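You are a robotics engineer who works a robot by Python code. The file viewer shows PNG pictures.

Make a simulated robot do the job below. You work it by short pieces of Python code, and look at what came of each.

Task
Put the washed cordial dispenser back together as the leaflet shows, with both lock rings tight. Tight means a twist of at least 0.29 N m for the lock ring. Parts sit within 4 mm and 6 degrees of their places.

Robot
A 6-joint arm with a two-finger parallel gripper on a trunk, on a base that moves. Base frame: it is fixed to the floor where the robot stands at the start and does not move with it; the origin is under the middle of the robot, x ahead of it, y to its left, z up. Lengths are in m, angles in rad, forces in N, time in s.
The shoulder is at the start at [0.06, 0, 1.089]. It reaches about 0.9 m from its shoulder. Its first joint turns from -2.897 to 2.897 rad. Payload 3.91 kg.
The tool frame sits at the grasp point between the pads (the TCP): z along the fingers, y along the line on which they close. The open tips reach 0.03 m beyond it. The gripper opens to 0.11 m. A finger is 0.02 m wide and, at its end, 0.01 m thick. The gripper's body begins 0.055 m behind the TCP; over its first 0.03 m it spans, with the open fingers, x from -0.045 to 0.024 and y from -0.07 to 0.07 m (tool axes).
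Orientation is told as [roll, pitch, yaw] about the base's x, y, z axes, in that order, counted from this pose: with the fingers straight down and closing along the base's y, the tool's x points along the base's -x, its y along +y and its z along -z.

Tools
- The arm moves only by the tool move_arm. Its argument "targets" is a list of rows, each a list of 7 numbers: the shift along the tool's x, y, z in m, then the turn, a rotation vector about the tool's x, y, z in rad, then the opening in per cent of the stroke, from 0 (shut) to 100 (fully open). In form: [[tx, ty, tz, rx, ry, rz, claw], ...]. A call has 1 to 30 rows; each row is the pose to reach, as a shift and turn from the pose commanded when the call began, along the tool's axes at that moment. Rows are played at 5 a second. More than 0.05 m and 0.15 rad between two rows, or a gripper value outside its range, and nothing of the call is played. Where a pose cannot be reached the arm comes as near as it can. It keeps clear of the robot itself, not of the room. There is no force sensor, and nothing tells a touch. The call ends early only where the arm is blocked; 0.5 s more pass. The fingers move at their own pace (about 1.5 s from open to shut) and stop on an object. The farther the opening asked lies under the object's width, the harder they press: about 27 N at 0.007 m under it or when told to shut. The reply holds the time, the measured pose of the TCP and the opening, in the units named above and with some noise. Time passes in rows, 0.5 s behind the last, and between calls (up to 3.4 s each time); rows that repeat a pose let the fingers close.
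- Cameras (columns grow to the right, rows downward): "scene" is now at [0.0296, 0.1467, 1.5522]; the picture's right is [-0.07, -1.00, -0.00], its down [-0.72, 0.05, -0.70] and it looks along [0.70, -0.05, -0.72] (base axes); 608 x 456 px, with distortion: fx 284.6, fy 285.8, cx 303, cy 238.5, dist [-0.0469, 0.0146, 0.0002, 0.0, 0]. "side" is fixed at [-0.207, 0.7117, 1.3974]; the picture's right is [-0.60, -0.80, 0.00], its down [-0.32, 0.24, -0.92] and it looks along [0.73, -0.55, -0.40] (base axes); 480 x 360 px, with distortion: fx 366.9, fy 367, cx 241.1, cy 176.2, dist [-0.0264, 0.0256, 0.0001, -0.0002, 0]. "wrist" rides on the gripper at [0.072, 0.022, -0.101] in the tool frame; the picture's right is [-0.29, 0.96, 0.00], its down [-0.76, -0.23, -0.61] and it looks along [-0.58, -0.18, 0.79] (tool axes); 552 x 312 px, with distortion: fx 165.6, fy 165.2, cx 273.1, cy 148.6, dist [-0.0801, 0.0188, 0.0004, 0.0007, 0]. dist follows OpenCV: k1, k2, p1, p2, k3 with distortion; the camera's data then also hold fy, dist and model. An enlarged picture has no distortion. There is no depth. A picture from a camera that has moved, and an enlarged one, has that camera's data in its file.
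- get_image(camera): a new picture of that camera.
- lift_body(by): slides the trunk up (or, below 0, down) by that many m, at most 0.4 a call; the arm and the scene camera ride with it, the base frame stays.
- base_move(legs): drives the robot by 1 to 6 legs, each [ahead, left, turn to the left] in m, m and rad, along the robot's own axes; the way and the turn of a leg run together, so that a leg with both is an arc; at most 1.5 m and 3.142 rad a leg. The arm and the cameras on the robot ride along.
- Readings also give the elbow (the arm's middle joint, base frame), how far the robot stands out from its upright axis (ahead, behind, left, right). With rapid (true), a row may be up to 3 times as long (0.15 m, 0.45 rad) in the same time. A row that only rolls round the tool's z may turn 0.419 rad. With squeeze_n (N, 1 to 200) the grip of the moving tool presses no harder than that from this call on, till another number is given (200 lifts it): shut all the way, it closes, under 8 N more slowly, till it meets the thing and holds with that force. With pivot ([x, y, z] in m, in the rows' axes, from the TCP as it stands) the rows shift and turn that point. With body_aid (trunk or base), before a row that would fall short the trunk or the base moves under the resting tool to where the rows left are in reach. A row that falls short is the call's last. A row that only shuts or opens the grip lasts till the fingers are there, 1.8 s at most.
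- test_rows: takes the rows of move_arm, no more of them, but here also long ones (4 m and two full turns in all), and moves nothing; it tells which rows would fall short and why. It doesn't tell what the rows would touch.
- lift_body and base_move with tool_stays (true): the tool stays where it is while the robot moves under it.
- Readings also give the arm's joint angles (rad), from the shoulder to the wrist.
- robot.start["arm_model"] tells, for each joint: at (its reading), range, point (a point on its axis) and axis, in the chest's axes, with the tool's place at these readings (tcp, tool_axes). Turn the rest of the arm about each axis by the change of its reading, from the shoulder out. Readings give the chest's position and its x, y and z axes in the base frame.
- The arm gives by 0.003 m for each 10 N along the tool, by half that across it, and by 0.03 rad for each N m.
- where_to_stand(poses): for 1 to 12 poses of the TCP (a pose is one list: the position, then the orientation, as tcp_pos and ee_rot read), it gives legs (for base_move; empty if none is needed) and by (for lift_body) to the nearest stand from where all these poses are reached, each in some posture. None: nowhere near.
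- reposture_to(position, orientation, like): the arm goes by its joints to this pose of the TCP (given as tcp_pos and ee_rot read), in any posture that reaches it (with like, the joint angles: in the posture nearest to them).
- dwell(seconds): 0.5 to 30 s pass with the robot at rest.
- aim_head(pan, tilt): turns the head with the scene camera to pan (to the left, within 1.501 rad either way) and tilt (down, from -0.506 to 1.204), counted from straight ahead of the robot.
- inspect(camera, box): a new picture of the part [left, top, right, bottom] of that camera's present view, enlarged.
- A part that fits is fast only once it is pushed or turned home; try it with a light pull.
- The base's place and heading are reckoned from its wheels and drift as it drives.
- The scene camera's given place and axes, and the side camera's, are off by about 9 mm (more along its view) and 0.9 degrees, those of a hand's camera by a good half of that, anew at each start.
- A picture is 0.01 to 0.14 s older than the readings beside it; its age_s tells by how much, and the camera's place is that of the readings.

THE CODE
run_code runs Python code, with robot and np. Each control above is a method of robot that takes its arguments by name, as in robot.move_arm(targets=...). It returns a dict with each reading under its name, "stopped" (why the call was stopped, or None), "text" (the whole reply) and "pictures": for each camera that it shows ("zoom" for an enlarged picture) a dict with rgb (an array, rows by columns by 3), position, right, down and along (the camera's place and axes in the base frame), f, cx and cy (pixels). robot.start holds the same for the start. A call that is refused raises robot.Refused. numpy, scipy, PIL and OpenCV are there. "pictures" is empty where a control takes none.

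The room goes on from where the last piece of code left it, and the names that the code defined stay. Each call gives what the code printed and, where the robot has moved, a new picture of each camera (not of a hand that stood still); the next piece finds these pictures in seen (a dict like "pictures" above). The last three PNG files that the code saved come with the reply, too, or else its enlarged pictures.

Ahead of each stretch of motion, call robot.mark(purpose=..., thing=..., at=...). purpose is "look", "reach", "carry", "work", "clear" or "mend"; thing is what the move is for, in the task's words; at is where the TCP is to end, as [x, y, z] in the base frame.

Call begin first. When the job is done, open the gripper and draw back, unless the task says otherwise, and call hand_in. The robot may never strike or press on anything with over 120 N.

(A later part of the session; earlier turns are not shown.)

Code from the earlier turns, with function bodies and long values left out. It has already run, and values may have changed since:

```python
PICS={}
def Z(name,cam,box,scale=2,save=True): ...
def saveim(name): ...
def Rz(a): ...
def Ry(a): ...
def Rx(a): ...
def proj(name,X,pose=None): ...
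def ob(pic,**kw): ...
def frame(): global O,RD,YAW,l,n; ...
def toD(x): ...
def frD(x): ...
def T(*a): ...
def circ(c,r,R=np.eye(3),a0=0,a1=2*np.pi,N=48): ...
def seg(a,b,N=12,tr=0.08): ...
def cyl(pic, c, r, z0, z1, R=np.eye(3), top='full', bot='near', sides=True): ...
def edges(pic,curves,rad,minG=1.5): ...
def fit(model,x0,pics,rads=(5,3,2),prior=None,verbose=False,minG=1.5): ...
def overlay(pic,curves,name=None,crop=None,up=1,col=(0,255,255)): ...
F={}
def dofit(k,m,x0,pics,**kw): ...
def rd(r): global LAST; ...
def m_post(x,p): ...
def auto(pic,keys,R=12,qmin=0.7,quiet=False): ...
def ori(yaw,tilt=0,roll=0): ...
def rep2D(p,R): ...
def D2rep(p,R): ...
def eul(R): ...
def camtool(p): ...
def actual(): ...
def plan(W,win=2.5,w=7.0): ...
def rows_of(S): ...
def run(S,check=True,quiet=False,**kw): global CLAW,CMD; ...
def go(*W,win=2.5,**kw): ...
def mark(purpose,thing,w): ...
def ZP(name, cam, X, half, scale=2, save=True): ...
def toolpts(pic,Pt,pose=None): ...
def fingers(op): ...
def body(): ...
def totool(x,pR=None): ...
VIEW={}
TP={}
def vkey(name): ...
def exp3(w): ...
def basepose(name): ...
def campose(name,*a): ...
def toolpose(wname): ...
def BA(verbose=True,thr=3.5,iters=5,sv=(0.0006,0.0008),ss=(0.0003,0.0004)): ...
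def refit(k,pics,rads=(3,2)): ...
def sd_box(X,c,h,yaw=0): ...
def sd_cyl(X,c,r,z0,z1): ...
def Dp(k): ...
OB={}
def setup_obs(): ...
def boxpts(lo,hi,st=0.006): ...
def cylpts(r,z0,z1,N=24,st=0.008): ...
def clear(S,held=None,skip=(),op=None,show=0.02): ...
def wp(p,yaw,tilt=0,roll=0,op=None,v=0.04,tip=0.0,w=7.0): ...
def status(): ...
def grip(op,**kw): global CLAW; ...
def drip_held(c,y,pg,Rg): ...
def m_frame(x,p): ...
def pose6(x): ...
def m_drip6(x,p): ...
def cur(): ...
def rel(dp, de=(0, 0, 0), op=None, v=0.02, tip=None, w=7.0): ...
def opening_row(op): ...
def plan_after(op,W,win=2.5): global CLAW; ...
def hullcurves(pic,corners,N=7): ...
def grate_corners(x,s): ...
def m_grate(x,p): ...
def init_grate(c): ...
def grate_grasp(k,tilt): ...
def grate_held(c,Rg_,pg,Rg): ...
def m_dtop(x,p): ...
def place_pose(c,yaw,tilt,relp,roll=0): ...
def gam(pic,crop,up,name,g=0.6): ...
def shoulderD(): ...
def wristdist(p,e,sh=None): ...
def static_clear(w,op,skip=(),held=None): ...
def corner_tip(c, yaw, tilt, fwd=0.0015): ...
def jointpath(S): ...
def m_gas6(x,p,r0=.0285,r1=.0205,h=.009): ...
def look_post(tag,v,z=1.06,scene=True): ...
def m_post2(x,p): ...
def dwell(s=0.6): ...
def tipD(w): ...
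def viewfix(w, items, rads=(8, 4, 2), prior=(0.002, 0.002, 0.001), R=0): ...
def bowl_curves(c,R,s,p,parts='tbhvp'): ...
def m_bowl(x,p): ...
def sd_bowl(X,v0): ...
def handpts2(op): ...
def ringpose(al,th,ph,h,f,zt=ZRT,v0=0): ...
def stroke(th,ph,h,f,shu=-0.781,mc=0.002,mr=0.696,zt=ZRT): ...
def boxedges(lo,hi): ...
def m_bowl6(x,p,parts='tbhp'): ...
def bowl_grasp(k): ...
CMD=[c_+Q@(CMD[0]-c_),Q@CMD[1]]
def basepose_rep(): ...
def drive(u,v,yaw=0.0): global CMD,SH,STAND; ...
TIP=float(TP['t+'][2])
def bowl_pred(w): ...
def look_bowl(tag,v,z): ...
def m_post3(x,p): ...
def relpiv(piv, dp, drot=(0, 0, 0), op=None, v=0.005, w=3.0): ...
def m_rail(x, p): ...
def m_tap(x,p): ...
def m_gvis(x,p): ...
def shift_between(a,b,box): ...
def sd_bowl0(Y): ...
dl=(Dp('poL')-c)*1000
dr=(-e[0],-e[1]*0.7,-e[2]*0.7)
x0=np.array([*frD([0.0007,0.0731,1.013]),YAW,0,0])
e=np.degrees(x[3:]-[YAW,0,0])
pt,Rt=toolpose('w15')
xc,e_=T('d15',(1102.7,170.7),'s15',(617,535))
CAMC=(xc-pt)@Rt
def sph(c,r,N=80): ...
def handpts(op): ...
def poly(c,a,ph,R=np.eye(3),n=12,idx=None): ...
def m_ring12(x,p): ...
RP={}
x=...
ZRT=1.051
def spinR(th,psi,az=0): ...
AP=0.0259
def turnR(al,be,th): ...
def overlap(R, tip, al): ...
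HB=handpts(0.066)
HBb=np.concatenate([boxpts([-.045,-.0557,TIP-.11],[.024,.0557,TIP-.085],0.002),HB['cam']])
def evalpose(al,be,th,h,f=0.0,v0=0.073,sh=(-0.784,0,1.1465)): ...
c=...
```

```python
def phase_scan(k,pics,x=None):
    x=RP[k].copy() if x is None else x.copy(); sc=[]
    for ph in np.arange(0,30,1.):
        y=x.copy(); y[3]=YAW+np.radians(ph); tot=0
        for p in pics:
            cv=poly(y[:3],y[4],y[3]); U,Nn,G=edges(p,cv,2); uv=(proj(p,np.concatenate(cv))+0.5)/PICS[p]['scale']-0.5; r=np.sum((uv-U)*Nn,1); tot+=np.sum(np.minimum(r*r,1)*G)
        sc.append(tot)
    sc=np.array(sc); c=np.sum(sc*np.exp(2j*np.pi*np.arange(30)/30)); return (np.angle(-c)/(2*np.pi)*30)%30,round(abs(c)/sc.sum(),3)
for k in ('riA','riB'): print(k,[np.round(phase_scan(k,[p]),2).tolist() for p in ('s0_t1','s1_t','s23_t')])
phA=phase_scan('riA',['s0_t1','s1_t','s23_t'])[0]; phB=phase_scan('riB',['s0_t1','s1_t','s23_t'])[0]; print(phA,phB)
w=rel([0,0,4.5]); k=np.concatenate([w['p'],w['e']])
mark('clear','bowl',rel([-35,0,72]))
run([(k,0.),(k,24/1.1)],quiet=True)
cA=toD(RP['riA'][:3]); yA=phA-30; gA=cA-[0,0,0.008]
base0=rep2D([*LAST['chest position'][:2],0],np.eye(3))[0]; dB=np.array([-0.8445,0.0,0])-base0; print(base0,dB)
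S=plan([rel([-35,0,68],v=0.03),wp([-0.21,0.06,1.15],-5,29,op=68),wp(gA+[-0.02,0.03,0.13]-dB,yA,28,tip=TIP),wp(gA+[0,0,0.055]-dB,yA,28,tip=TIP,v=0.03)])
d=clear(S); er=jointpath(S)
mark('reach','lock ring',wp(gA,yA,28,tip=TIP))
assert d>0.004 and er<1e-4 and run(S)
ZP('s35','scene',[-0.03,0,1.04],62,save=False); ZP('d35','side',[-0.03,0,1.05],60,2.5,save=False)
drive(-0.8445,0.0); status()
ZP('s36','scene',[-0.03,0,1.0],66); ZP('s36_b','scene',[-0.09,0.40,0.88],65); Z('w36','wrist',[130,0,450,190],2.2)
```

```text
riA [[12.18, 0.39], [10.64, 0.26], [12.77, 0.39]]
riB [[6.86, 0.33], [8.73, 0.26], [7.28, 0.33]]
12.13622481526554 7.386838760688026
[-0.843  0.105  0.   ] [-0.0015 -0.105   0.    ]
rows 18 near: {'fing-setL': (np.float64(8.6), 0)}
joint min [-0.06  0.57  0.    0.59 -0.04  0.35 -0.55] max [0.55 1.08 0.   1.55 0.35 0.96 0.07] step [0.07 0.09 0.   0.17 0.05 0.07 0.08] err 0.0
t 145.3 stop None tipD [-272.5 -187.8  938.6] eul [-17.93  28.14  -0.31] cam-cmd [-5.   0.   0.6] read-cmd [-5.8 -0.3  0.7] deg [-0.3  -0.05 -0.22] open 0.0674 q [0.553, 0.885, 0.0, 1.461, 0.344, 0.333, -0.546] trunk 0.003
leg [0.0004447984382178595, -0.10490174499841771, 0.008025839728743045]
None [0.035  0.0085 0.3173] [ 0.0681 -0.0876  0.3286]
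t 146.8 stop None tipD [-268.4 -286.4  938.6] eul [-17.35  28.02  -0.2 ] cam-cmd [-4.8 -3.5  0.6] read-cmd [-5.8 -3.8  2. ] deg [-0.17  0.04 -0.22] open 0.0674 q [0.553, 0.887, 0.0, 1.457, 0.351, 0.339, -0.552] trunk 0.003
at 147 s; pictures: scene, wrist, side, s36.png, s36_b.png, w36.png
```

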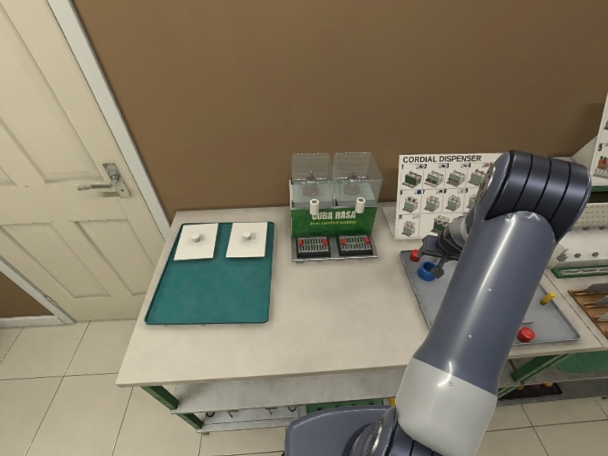

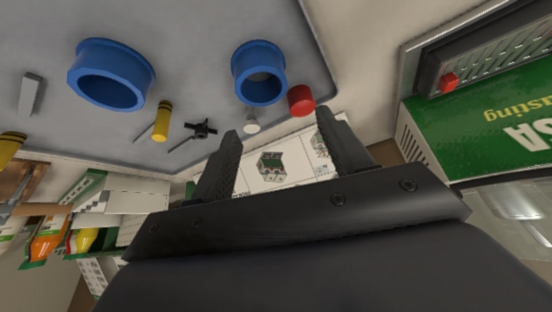

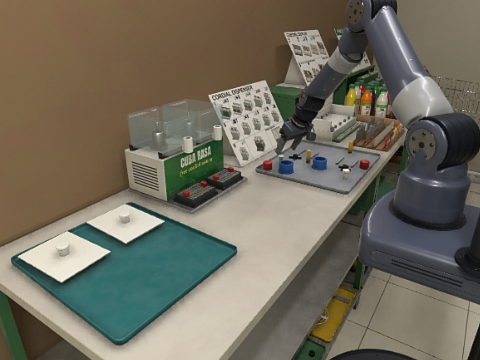

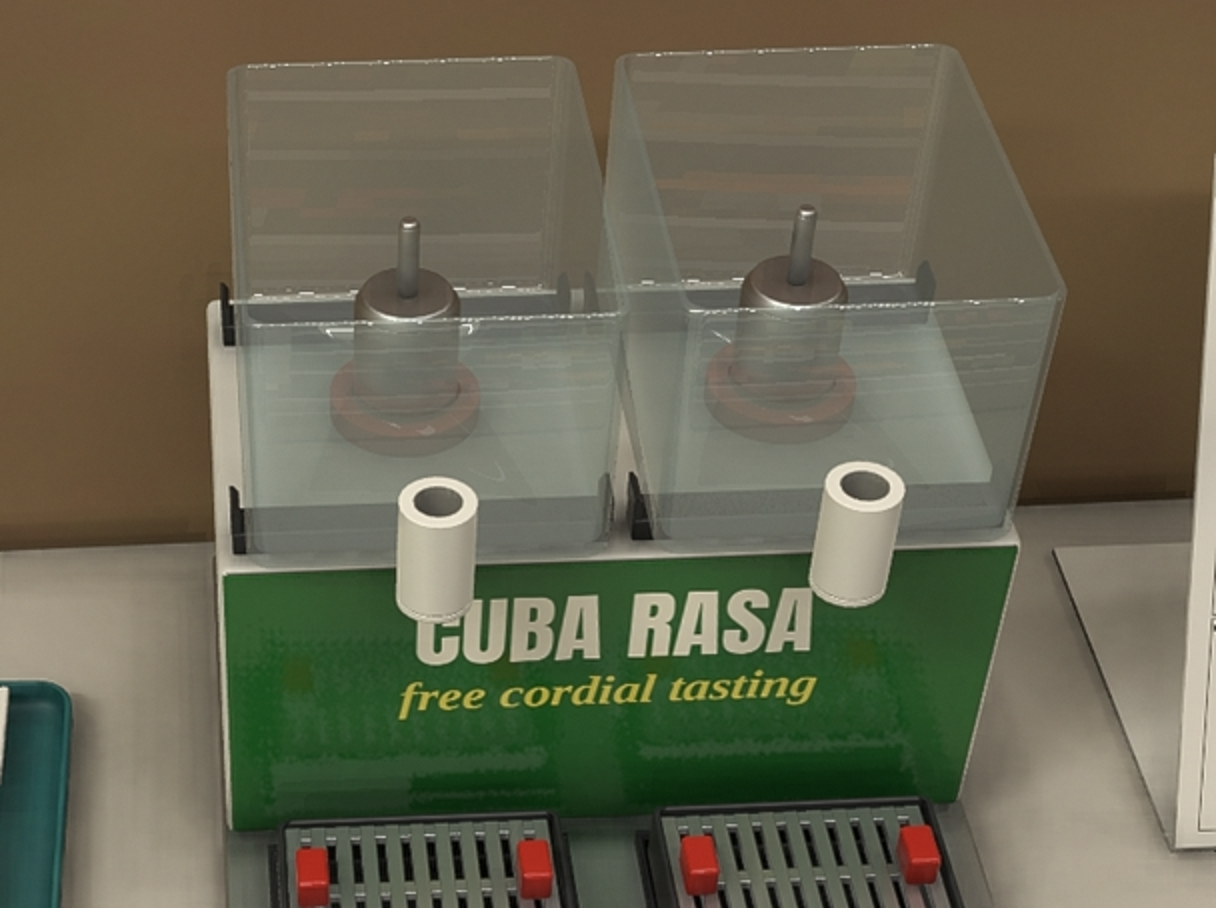

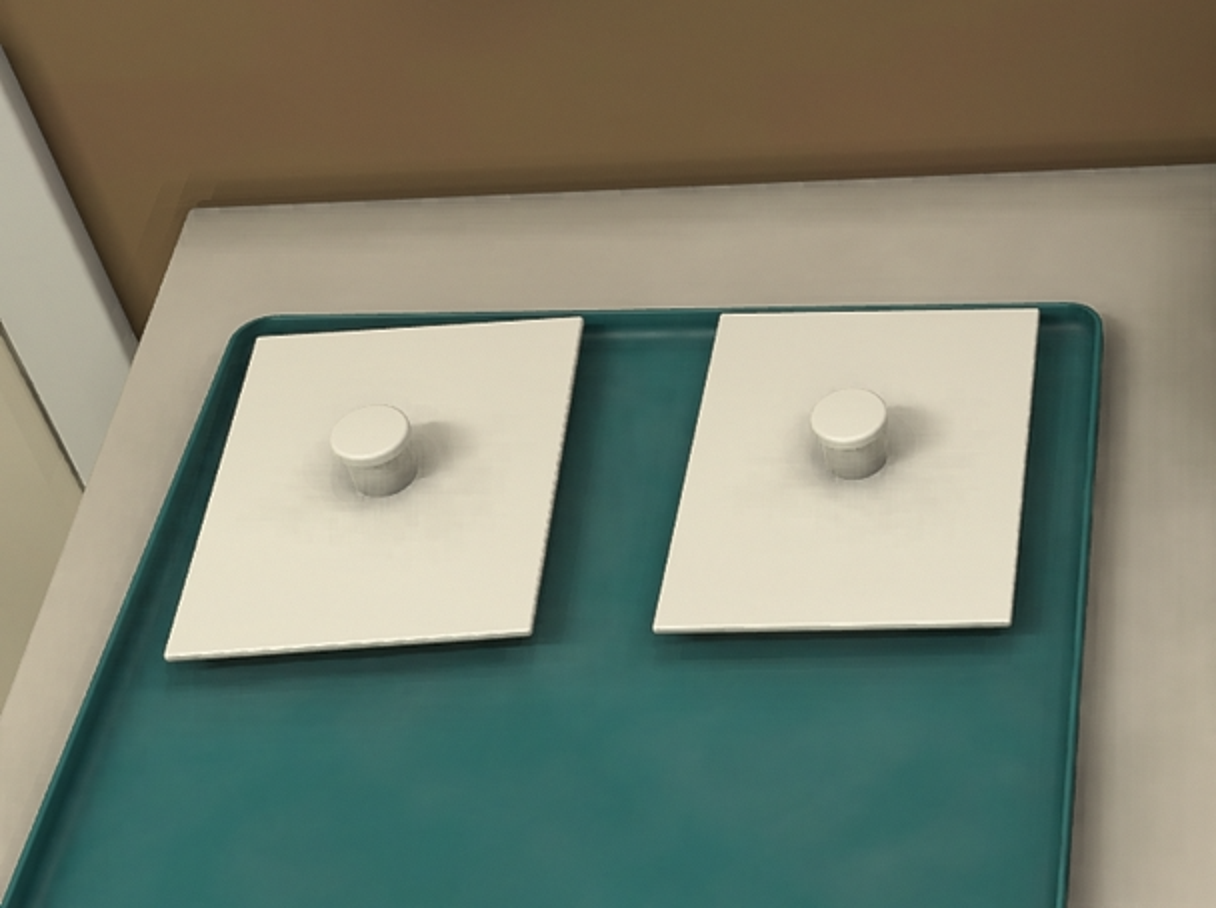

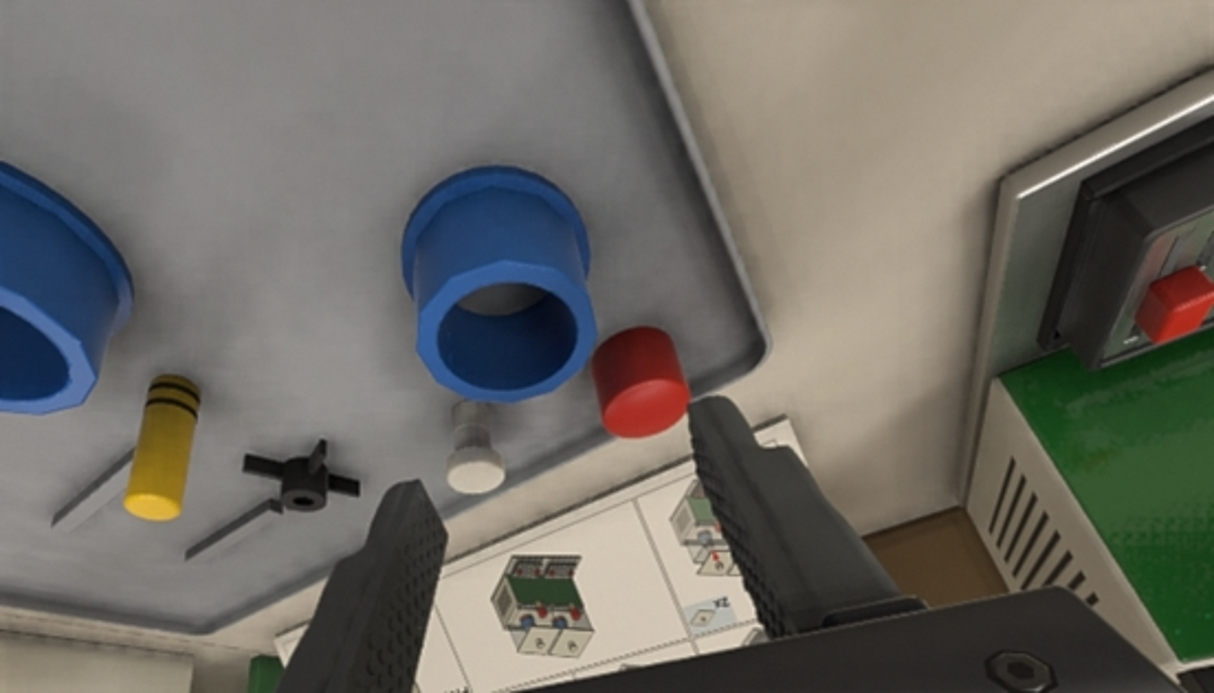

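```python
ob('s36',shL=(408,220),shR=(806,208),gTL=(225,574),gTR=(1016,545),gBL=(232,830),r1=(233,554),r5=(223,347))
ob('s36_b',lL1=(256,338),lL2=(582,318),lL3=(531,632),lL4=(165,656),lR1=(720,315),lR2=(1038,309),lR3=(1011,623),lR4=(653,628),knL=(370,433),knR=(848,415))
auto('w36',['riA','piA','imA','whA','reA'],R=14)
for w in ('w26','w27','w33','w34'): VIEW.pop(vkey(w),None)
BA(sv=(0.001,0.001),ss=(0.0005,0.0006)); TIP=float(TP['t+'][2]); ZF=Dp('gaA')[2]-0.009; SH=shoulderD(); print(TIP,ZF,SH,Dp('poL'),Dp('poR'))
pa,Ra=actual(); CMD[0]=(pa+np.array(LAST['tcp_pos']))/2-[0,0,0.0008]; BIAS=np.array([0,0,0.0006])
print('cmd',np.round(1000*rep2D(*CMD)[0],1),'view',np.round(1000*toD(toolpose('w36')[0]),1))
SB={}
for k,v in (('L',0.073),('R',-0.073)):
    x=fit(m_bowl6,[*frD([0.0005,v,1.0134]),YAW,0,0],['s36','d35','s35'],rads=(3,2,1.5),minG=0.8); SB[k]=x; print(k,np.round(1000*toD(x[:3]),1),np.round(np.degrees(x[3:]-[YAW,0,0]),2),round(fit.q,2))
def m_tap(x,p): return cyl(p,[x[0],x[1],0],x[3],x[2]-0.040,x[2],bot=None)+[circ(x[:3],x[4])]
for k,v in (('tL',0.073),('tR',-0.073)): dofit(k,m_tap,[*frD([-0.1245,v,1.058]),.0133,.0085],['s36','d35','s35'],rads=(4,2,1.5))
def m_walls(x,p):
    C=[]
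    for v0 in (x[0],x[1]):
        for s in (1,-1):
            for w in (x[2]/2,x[2]/2-x[3]): C.append(frD(seg([-0.095,v0+s*w,x[4]],[0.055,v0+s*w,x[4]],30,0)))
    return C
overlay('s36',m_bowl6(SB['L'],'s36','t')+m_bowl6(SB['R'],'s36','t'),'ov1',crop=(200,20,1100,400),up=1.35,col=(255,0,0))
x=fit(m_ring12,RP['riA'],['w36'],rads=(4,2,1.5),prior=[.002,.002,.0003,1,1e-5]); print(np.round(1000*toD(x[:3]),1),phase_scan('riA',['w36'],x))
```

```text
w36 [('riA', [-0.2, -4.5], 0.94), ('piA', [0.6, -2.2], 1.0), ('imA', [0.2, -1.5], 0.9), ('whA', [-0.3, -3.1], 0.76), ('reA', [-0.4, -3.7], 1.0)]
scene [-2.8  1.  -0.6  0.  -2.6 -5.7] +- [1.2 1.4 1.3 1.2 1.2 1. ]
side [ 2.1  4.8 -1.5 -5.7 -1.8  0.6] +- [1.7 1.6 1.8 0.8 1.3 0.9]
wrist [-2.8 -1.1  6.1  1.3  0.3  2. ] +- [0.2 1.1 0.9 1.2 1.3 1.1]
stands {1: [-0.8, -0.1, 6.1], 2: [-0.8, -1.1, 4.4], 3: [-0.5, 1.1, 1.2]} chi 179
  big d25 shR [0.2 4.1]
  big w0_t whB [ 2.8 -2.8]
  big w2 m_drA [-2.2  3.1]
views [[-0.2, -0.4, -0.0, -0.2, -0.1, -0.1], [-0.5, -0.2, -1.0, 0.1, 0.1, 0.0], [0.0, -0.1, 1.1, 0.1, -0.2, -0.1], [0.6, 0.5, 0.5, 0.1, -0.2, 0.1]]
0.026642466213667438 0.8567765820114667 [-0.7839  0.001   1.1465] [0.0006 0.0731 1.0016] [ 0.0005 -0.073   1.0016]
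cmd [-281.1 -283.3  961.8] view [-279.8 -282.9  962.5]
L [  -1.5   72.7 1013. ] [-0.25  0.55 -0.03] 0.74
R [  -1.   -72.5 1013.1] [0.13 0.47 0.14] 0.72
tL [-125.3   73.  1057.7] [13.5  8.1] 0.97
tR [-125.   -73.  1057.8] [13.5  8.1] 0.95
[-272.4 -293.2  891.4] (np.float64(12.95409692025734), np.float64(0.258))
at 147 s; pictures: ov1.png
```

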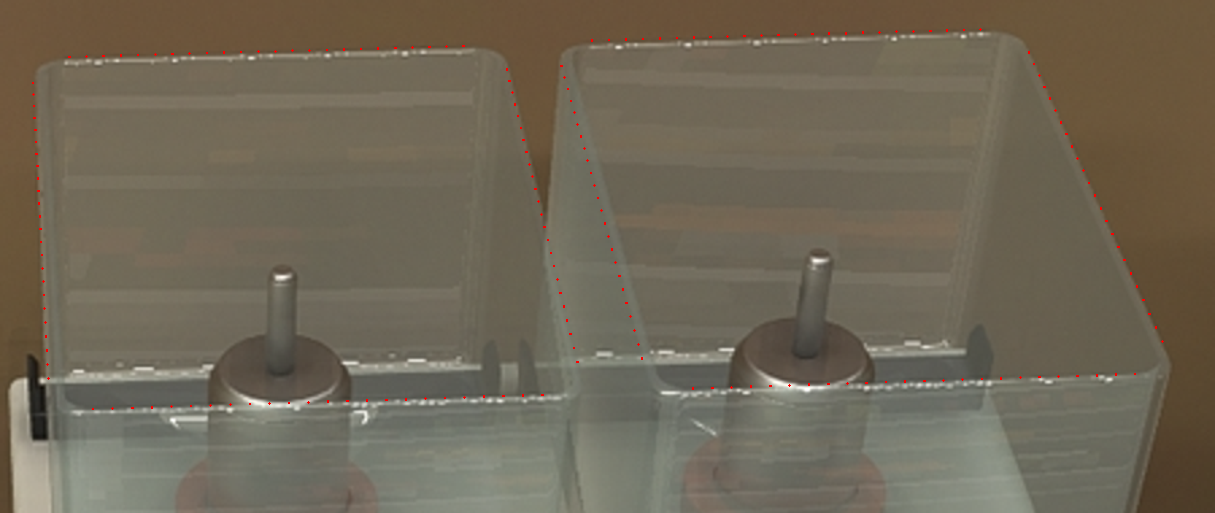

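```python
for k,v in (('setL',0.0729),('setR',-0.0728)): OB[k]=lambda X,v=v:sd_bowl0(X-[0.0,v,1.0132])
def pick_path(g,yaw,tilt,h=0.03): return [wp(g+[0,0,h],yaw,tilt,tip=TIP,v=0.03),wp(g,yaw,tilt,tip=TIP,v=0.012)]
cA=toD(x[:3]); yA=-17.5; gA=cA-[0,0,0.008]
S=plan([wp(gA+[-0.001,0,0.025],yA,30,tip=TIP,v=0.02),wp(gA+[-0.001,0,0],yA,30,tip=TIP,v=0.012)],win=2); d=clear(S,skip=('riA',)); assert d>0.003 and run(S)
pg,Rg=grip(0,squeeze_n=12); assert 0.048<LAST['opening']<0.056
def m_ring6(x,p,flange=True):
    R=Rx(x[3])@Ry(x[4]); C=poly(x[:3],0.026,x[5],R)+[circ(x[:3],.0206,R)]
    return C+cyl(p,x[:3],.0295,-.0345,-.0315,R,top=None,sides=False)
Z('w37','wrist',[190,40,380,175],2.2,save=False)
x=fit(m_ring6,[*frD(cA),0,0,YAW+np.radians(12.5)],['w37'],rads=(8,4,2),prior=[.003,.003,.0005,.005,.005,.05]); pt,Rt=toolpose('w37'); relp=(x[:3]-pt)@Rt; print('ring',np.round(1000*toD(x[:3]),1),np.degrees(x[3:5]),fit.q,'rel',np.round(1000*relp,1))
RINGPTS=np.concatenate([cylpts(.0267,-.0315,0),cylpts(.0295,-.0345,-.0315),cylpts(.0206,-.0345,0)])
held=RINGPTS@ori(0,30)+relp
def ringwp(c,yaw,tilt,**kw): return wp(place_pose(c,yaw,tilt,relp),yaw,tilt,**kw)
vP=-0.073
S=plan([rel([0,0,50],v=0.03),ringwp([-0.21,-0.15,1.13],-8,31),ringwp([-0.14,vP,1.166],0,33),ringwp([-0.062,vP,1.162],0,34),ringwp([-0.03,vP,1.130],0,34,v=0.025),ringwp([-0.001,vP,1.126],0,34,v=0.015),ringwp([0.0005,vP,1.096],0,30,v=0.008)],win=2)
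d=clear(S,held,skip=('riA',('held','table')),op=0.052); er=jointpath(S)
mark('carry','lock ring',ringwp([0.0005,vP,1.051],0,30)); assert d>0.002 and er<1e-4 and run(S)
look_post('38',vP,1.075,False)
viewfix('w38',[(m_post3,F['poR'][1])],rads=(5,3,2))
pt,Rt=toolpose('w38'); c0=pt+Rt@relp
x=fit(m_ring6,[*c0,0,0,YAW],['w38','d38'],rads=(5,3,2),minG=1.0,prior=[.005,.005,.005,.02,.02,.05]); print('ring',np.round(1000*toD(x[:3]),1),np.degrees(x[3:5]),fit.q,'pred',np.round(1000*toD(c0),1))
overlay('w38',m_ring6(x,'w38')+m_post3(F['poR'][1],'w38'),'ov1',crop=(200,0,900,693),col=(255,255,0)); overlay('d38',m_ring6(x,'d38')+m_post3(F['poR'][1],'d38'),'ov2',col=(255,255,0))
```

```text
rows 6 near: {'fing-trayrim': (np.float64(17.3), 5)}
t 148.3 stop None tipD [-273.3 -293.7  881.9] eul [-17.73  30.04   0.01] cam-cmd [ 0.1 -0.4 -0.9] read-cmd [0.3 0.7 1.3] deg [-0.   -0.04 -0.22] open 0.0674 q [0.574, 1.007, 0.0, 1.47, 0.716, 0.202, -0.935] trunk 0.003
t 149.7 stop None tipD [-271.8 -293.   885. ] eul [-17.56  29.87   0.04] cam-cmd [1.6 0.2 2.2] read-cmd [-0.3 -0.2  1.3] deg [ 0.07  0.11 -0.04] open 0.0515 q [0.574, 1.007, 0.0, 1.464, 0.689, 0.211, -0.911] trunk 0.003
ring [-272.4 -292.6  893.1] [-0.0112  0.7021] 0.8580246913580247 rel [-3.4  0.2 19.3]
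rows 22 near: {'held-posts': (np.float64(2.9), 21), 'held-setR': (np.float64(6.0), 13)}
joint min [ 0.11  0.59  0.    0.23  0.06  0.21 -0.91] max [ 0.57  1.25  0.    1.49  0.69  1.14 -0.12] step [0.05 0.1  0.   0.17 0.11 0.07 0.12] err 0.0
t 154.5 stop None tipD [   3.1  -73.1 1088.7] eul [-0.21 30.28  0.13] cam-cmd [1.8 0.1 1.3] read-cmd [-0.1  0.9  1.8] deg [ 0.11 -0.28 -0.15] open 0.0515 q [0.11, 1.241, 0.0, 0.251, 0.061, 1.122, -0.117] trunk 0.003
view shift [ 0.2  0.6 -0.1] 0.57
ring [   3.1  -72.4 1096.4] [0.4422 0.2137] 0.7450331125827815 pred [   2.6  -72.3 1096.7]
at 154 s; pictures: scene, wrist, side, ov1.png, ov2.png
```

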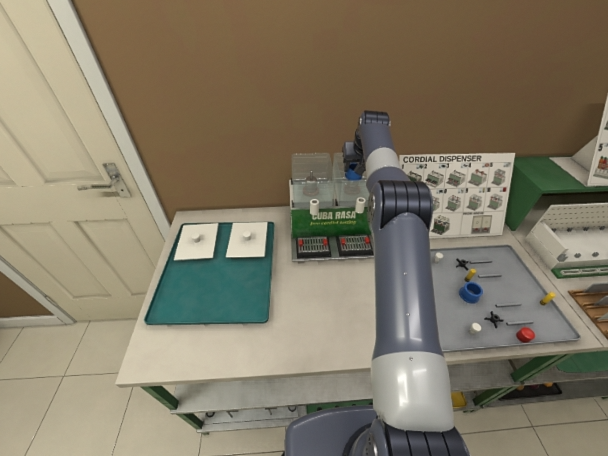

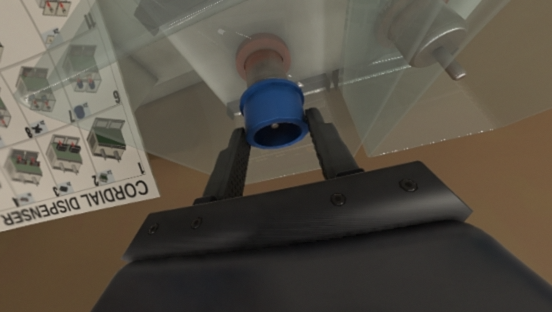

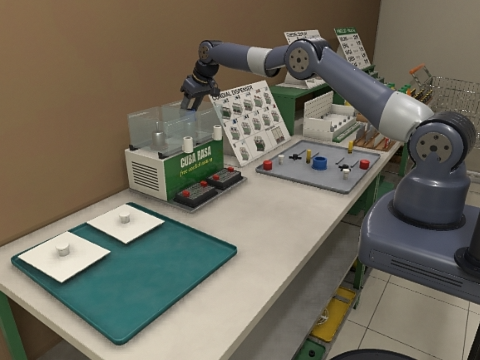

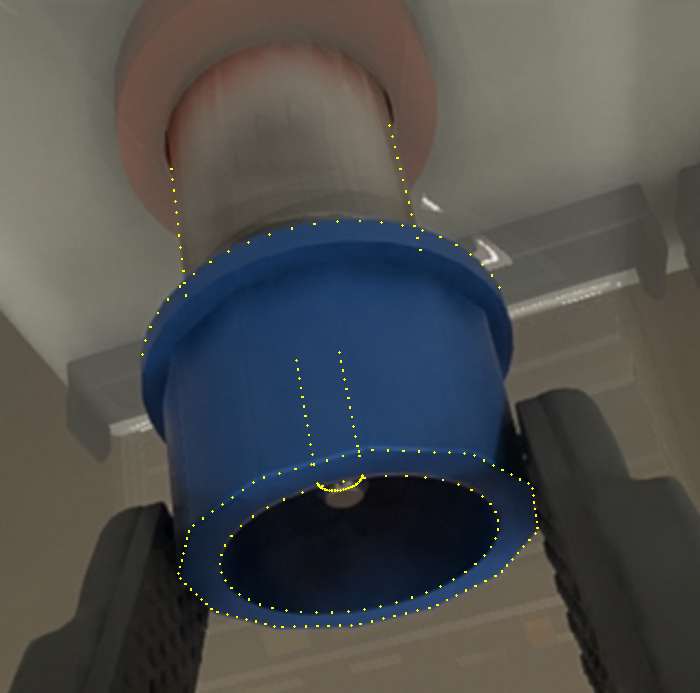

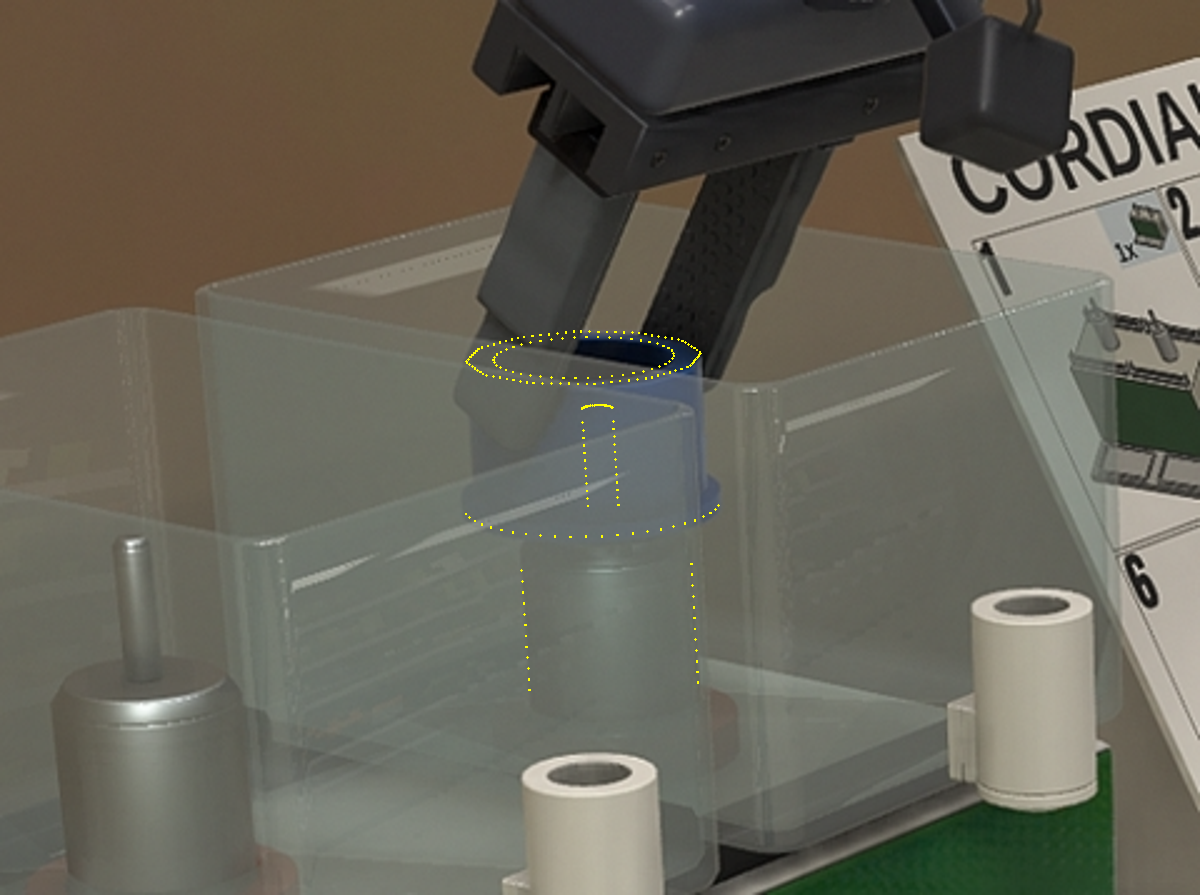

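```python
import inspect as _i
print(relp, ZRT, AP, TIP, BIAS, HBb.shape)
look_post('a0',-0.073,1.07)
for n in ['wa0','da0','sa0']: saveim(n)
```

```text
[-0.0034  0.0002  0.0193] 1.051 0.0259 0.026642466213667438 [0.     0.     0.0006] (6376, 3)
at 154 s; pictures: wa0.png, da0.png, sa0.png
```

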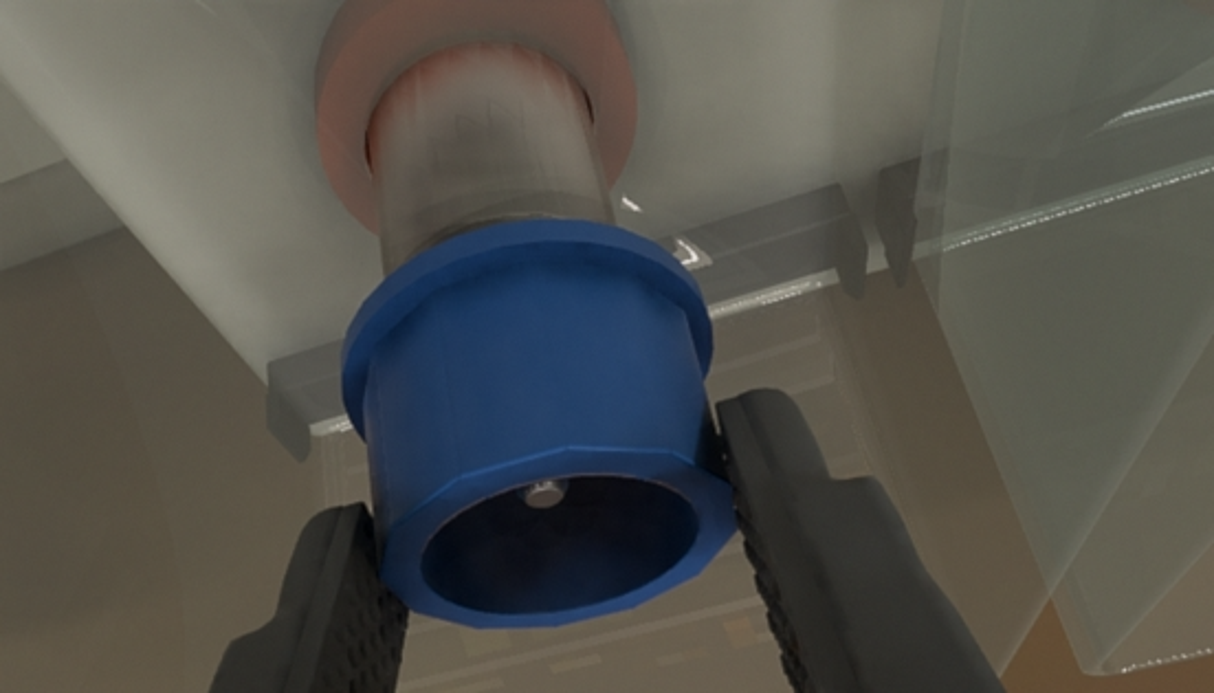

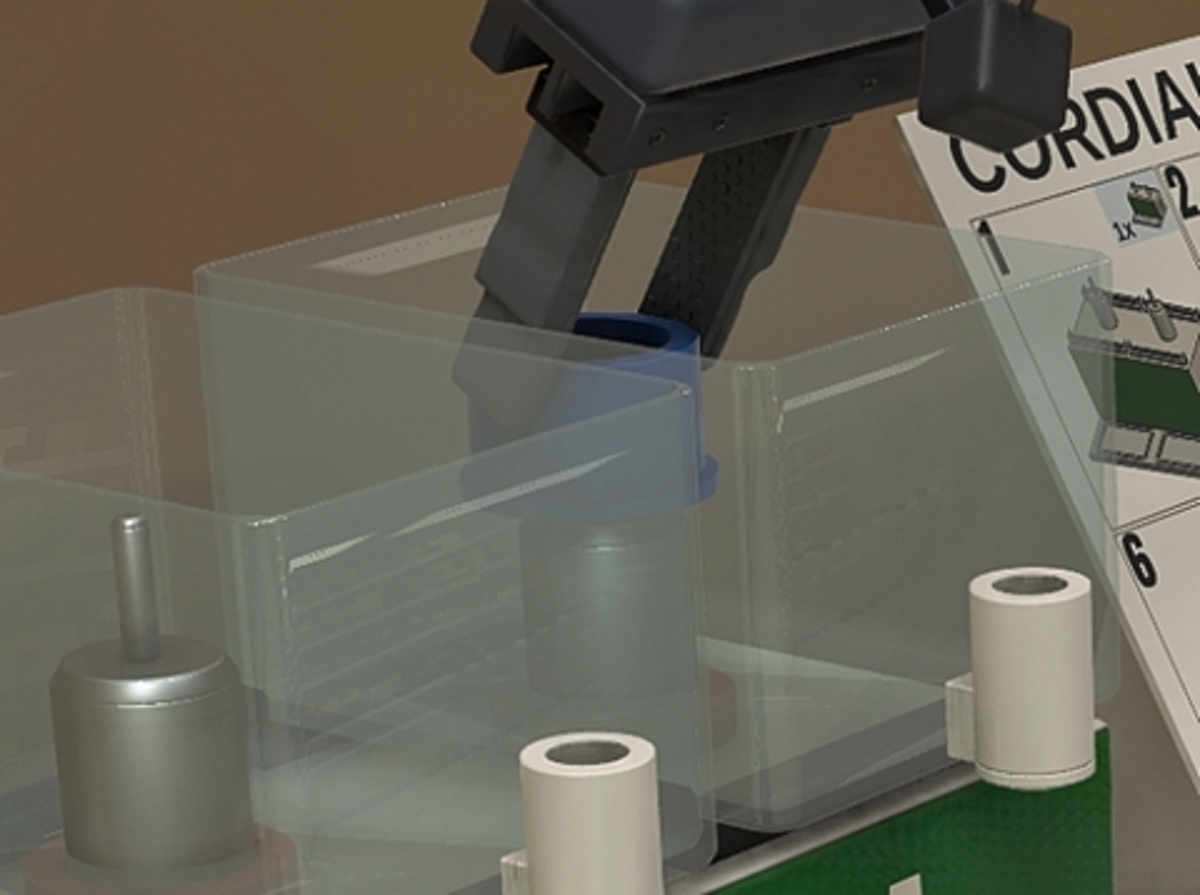

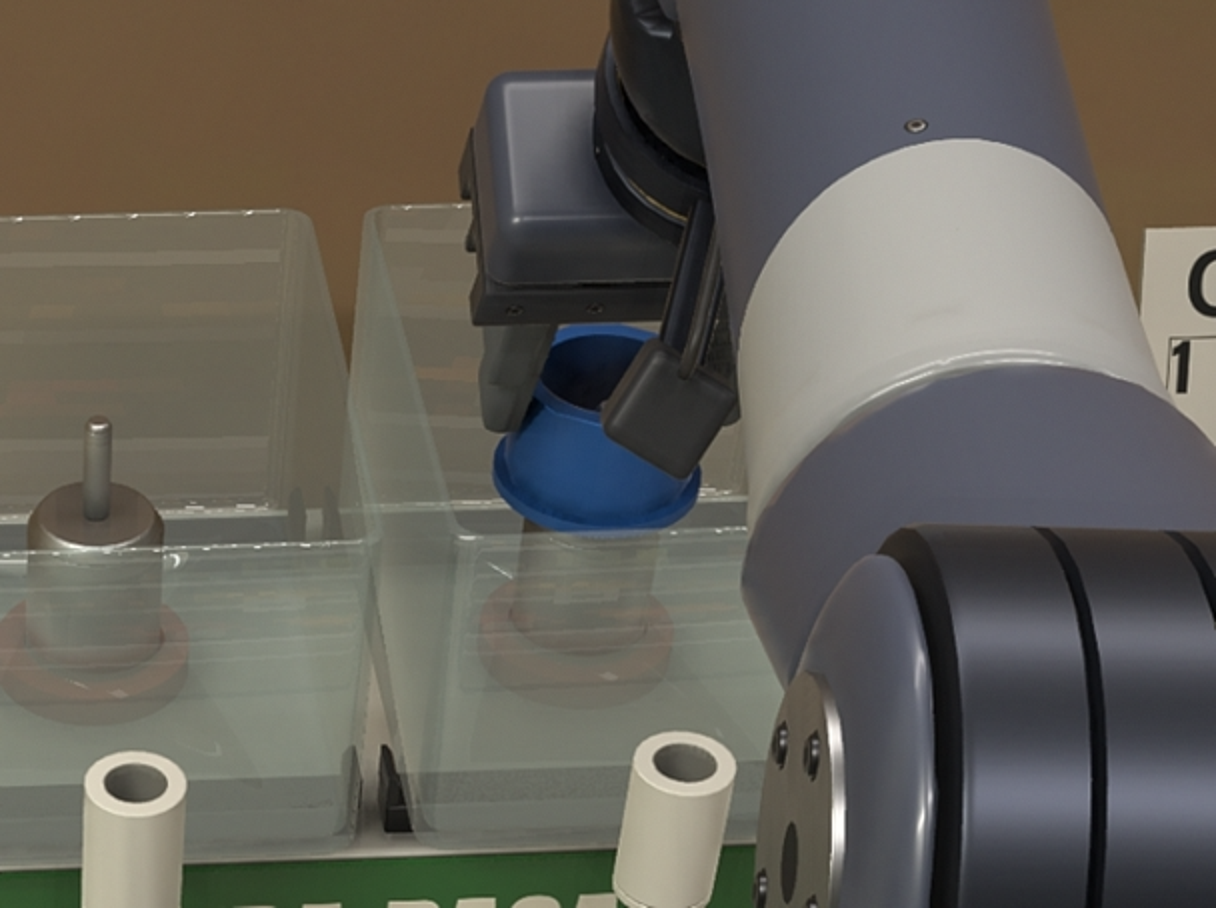

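```python
import os,glob
print(sorted([(os.path.getmtime(f),f) for f in glob.glob('*.png')])[:25])
print([k for k in PICS.keys()][:60])
ZP('lf6','side',[-0.135,-0.27,1.0],36,2.5)
ZP('lf6s','scene',[-0.135,-0.42,1.0],70,2)
```

```text
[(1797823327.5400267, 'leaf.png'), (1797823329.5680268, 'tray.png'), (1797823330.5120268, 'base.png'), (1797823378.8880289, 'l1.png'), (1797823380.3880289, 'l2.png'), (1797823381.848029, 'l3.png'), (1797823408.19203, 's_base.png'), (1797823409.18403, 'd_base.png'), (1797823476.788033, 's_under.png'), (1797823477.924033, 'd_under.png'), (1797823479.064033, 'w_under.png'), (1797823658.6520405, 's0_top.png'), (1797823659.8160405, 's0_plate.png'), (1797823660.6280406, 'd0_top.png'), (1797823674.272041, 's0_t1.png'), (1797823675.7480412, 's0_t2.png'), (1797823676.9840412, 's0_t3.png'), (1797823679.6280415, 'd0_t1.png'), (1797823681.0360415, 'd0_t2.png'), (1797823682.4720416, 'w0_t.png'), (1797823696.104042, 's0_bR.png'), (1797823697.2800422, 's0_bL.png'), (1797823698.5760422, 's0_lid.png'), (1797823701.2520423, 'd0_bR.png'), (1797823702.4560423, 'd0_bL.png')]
['s_base', 'd_base', 'S0', 's_under', 'd_under', 'w_under', 's0_top', 's0_plate', 'd0_top', 'd0_plate', 's0_t1', 's0_t2', 's0_t3', 'd0_t1', 'd0_t2', 'w0_t', 's0_bR', 's0_bL', 's0_lid', 'd0_bR', 'd0_bL', 'd0_lid', 'w0b_t', 's0b_top', 'w1_t', 's1_t', 's1_top', 'd1_hand', 'w2', '_t', 'd2', 's2', 'w2b', 'w2f', 'd2f', 'w2g', 'w3', 'd3', 's3', 'w3b', 'd4', 's4', 'w4', 'w5', 'd5', 'w6', 'd6', 's6_t', 'w7', 's7', 'd7', 'w8', 'd8', 'w9', 'd9', 'w10', 'd10', 'w11', 'd11', 'w12']
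at 154 s; pictures: lf6.png, lf6s.png
```

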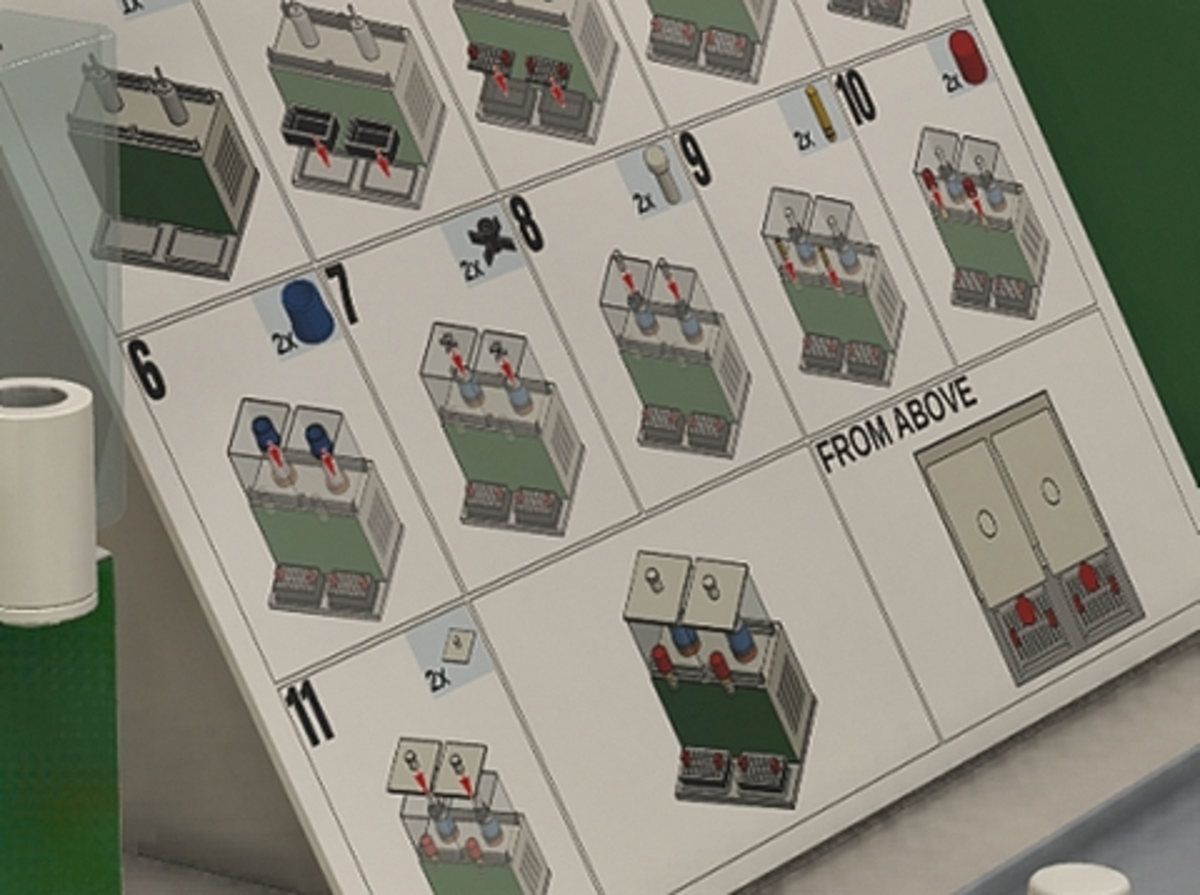

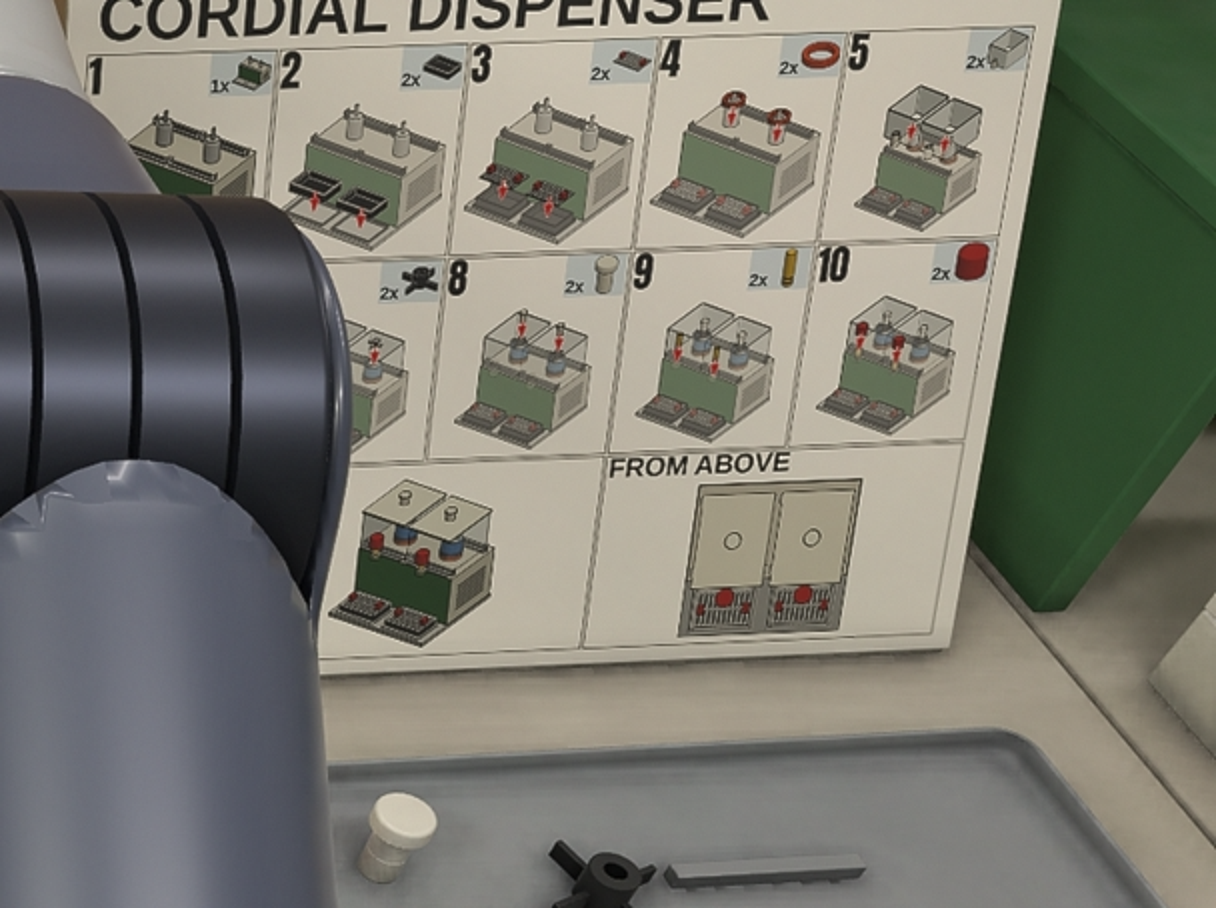

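```python
OB.pop('riA',None)
W=[rel([-2.4,-0.6,-3],v=0.003),rel([-2.4,-0.6,-28],v=0.006)]
S=plan(W); clear(S,skip=('posts',),op=0.052)
mark('carry','lock ring',rel([-2.4,-0.6,-44]))
run(S)
look_post('a1',-0.073,1.06)
for n in ['wa1','da1']: saveim(n)
```

```text
rows 8 near: {'body-setR': (np.float64(6.8), 7)}
t 156.2 stop None tipD [  -0.4  -72.3 1062.5] eul [-0.33 30.34  0.13] cam-cmd [0.6 1.4 3.1] read-cmd [-0.8  1.9  0.7] deg [ 0.11 -0.34 -0.27] open 0.0515 q [0.11, 1.23, 0.0, 0.353, 0.065, 1.031, -0.126] trunk 0.003
at 156 s; pictures: scene, wrist, side, wa1.png, da1.png
```

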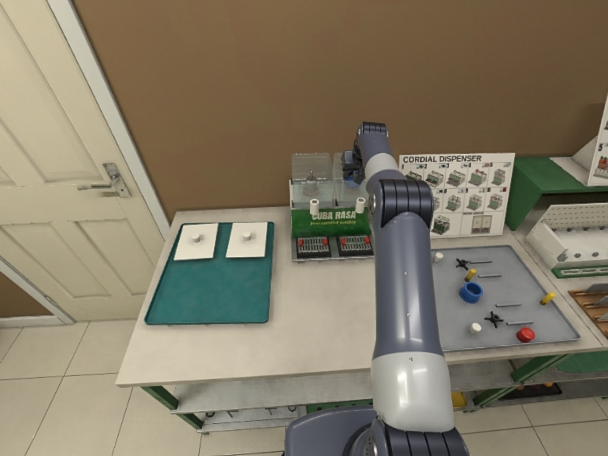

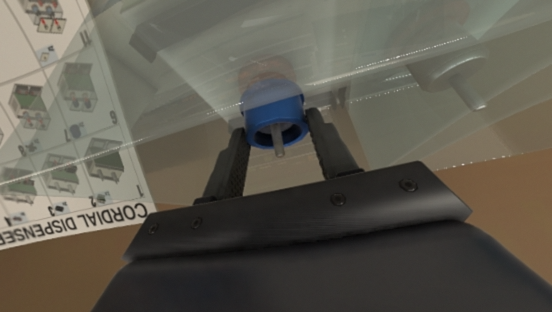

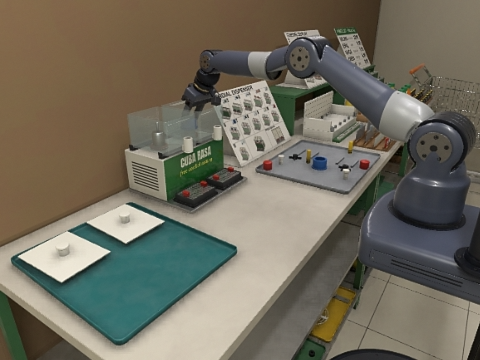

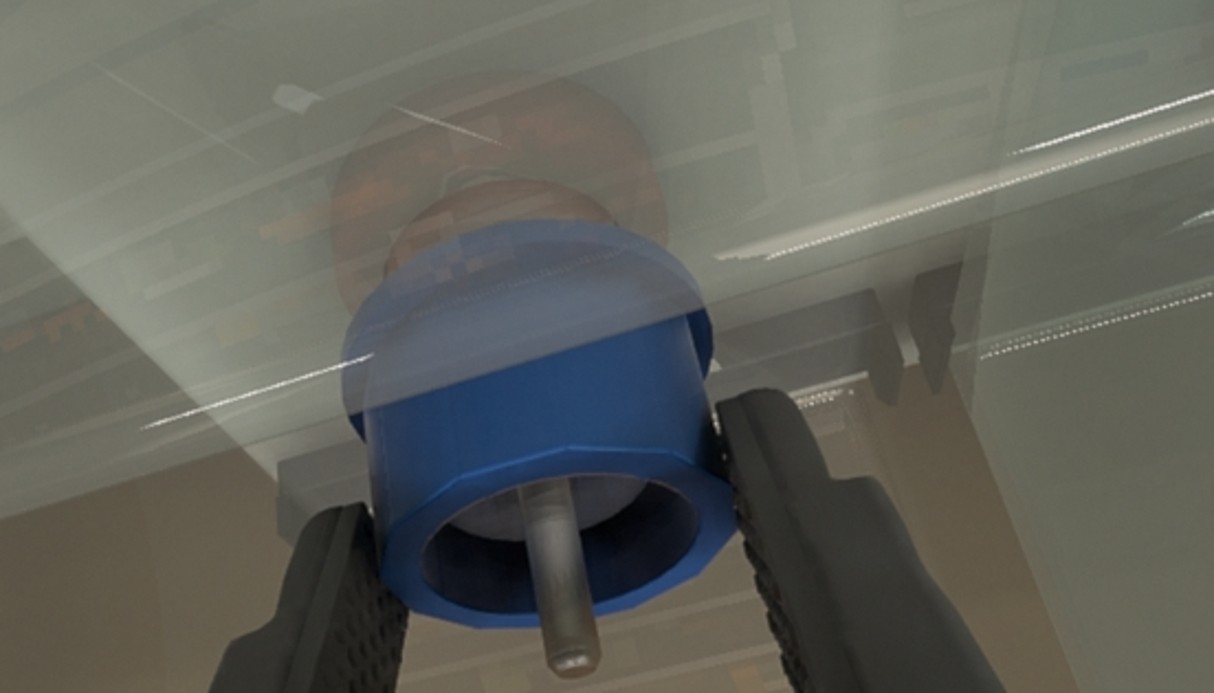

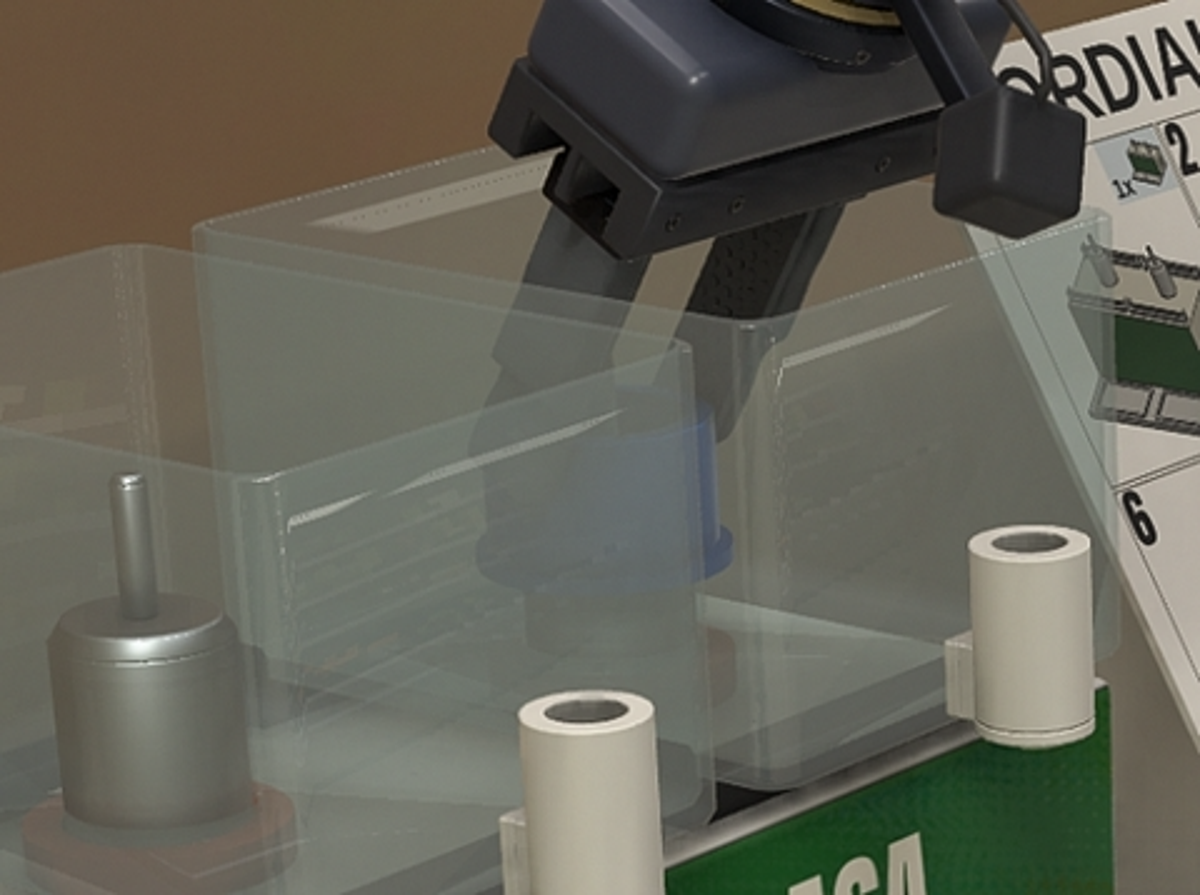

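```python
r=robot.get_image(camera='wrist'); print({k:v for k,v in r.items() if k not in('pictures',)})
for i in range(3): print(np.round(actual()[0]*1000,2))
print(shift_between('wa0','wa1',[400,440,720,630]))
print(np.round(tipD('wa1')*1000,1), np.round(toD(toolpose('wa1')[0]+toolpose('wa1')[1]@relp)*1000,1))
```

```text
{'stopped': None, 'text': 'taken', 'taken': ''}
[ 877.79  107.43 1085.5 ]
[ 877.79  107.43 1085.5 ]
[ 877.79  107.43 1085.5 ]
[0.5442 0.9436]
[  -0.4  -72.3 1062.5] [  -1.2  -72.2 1070.6]
at 156 s; pictures: none, as the robot has not moved
```

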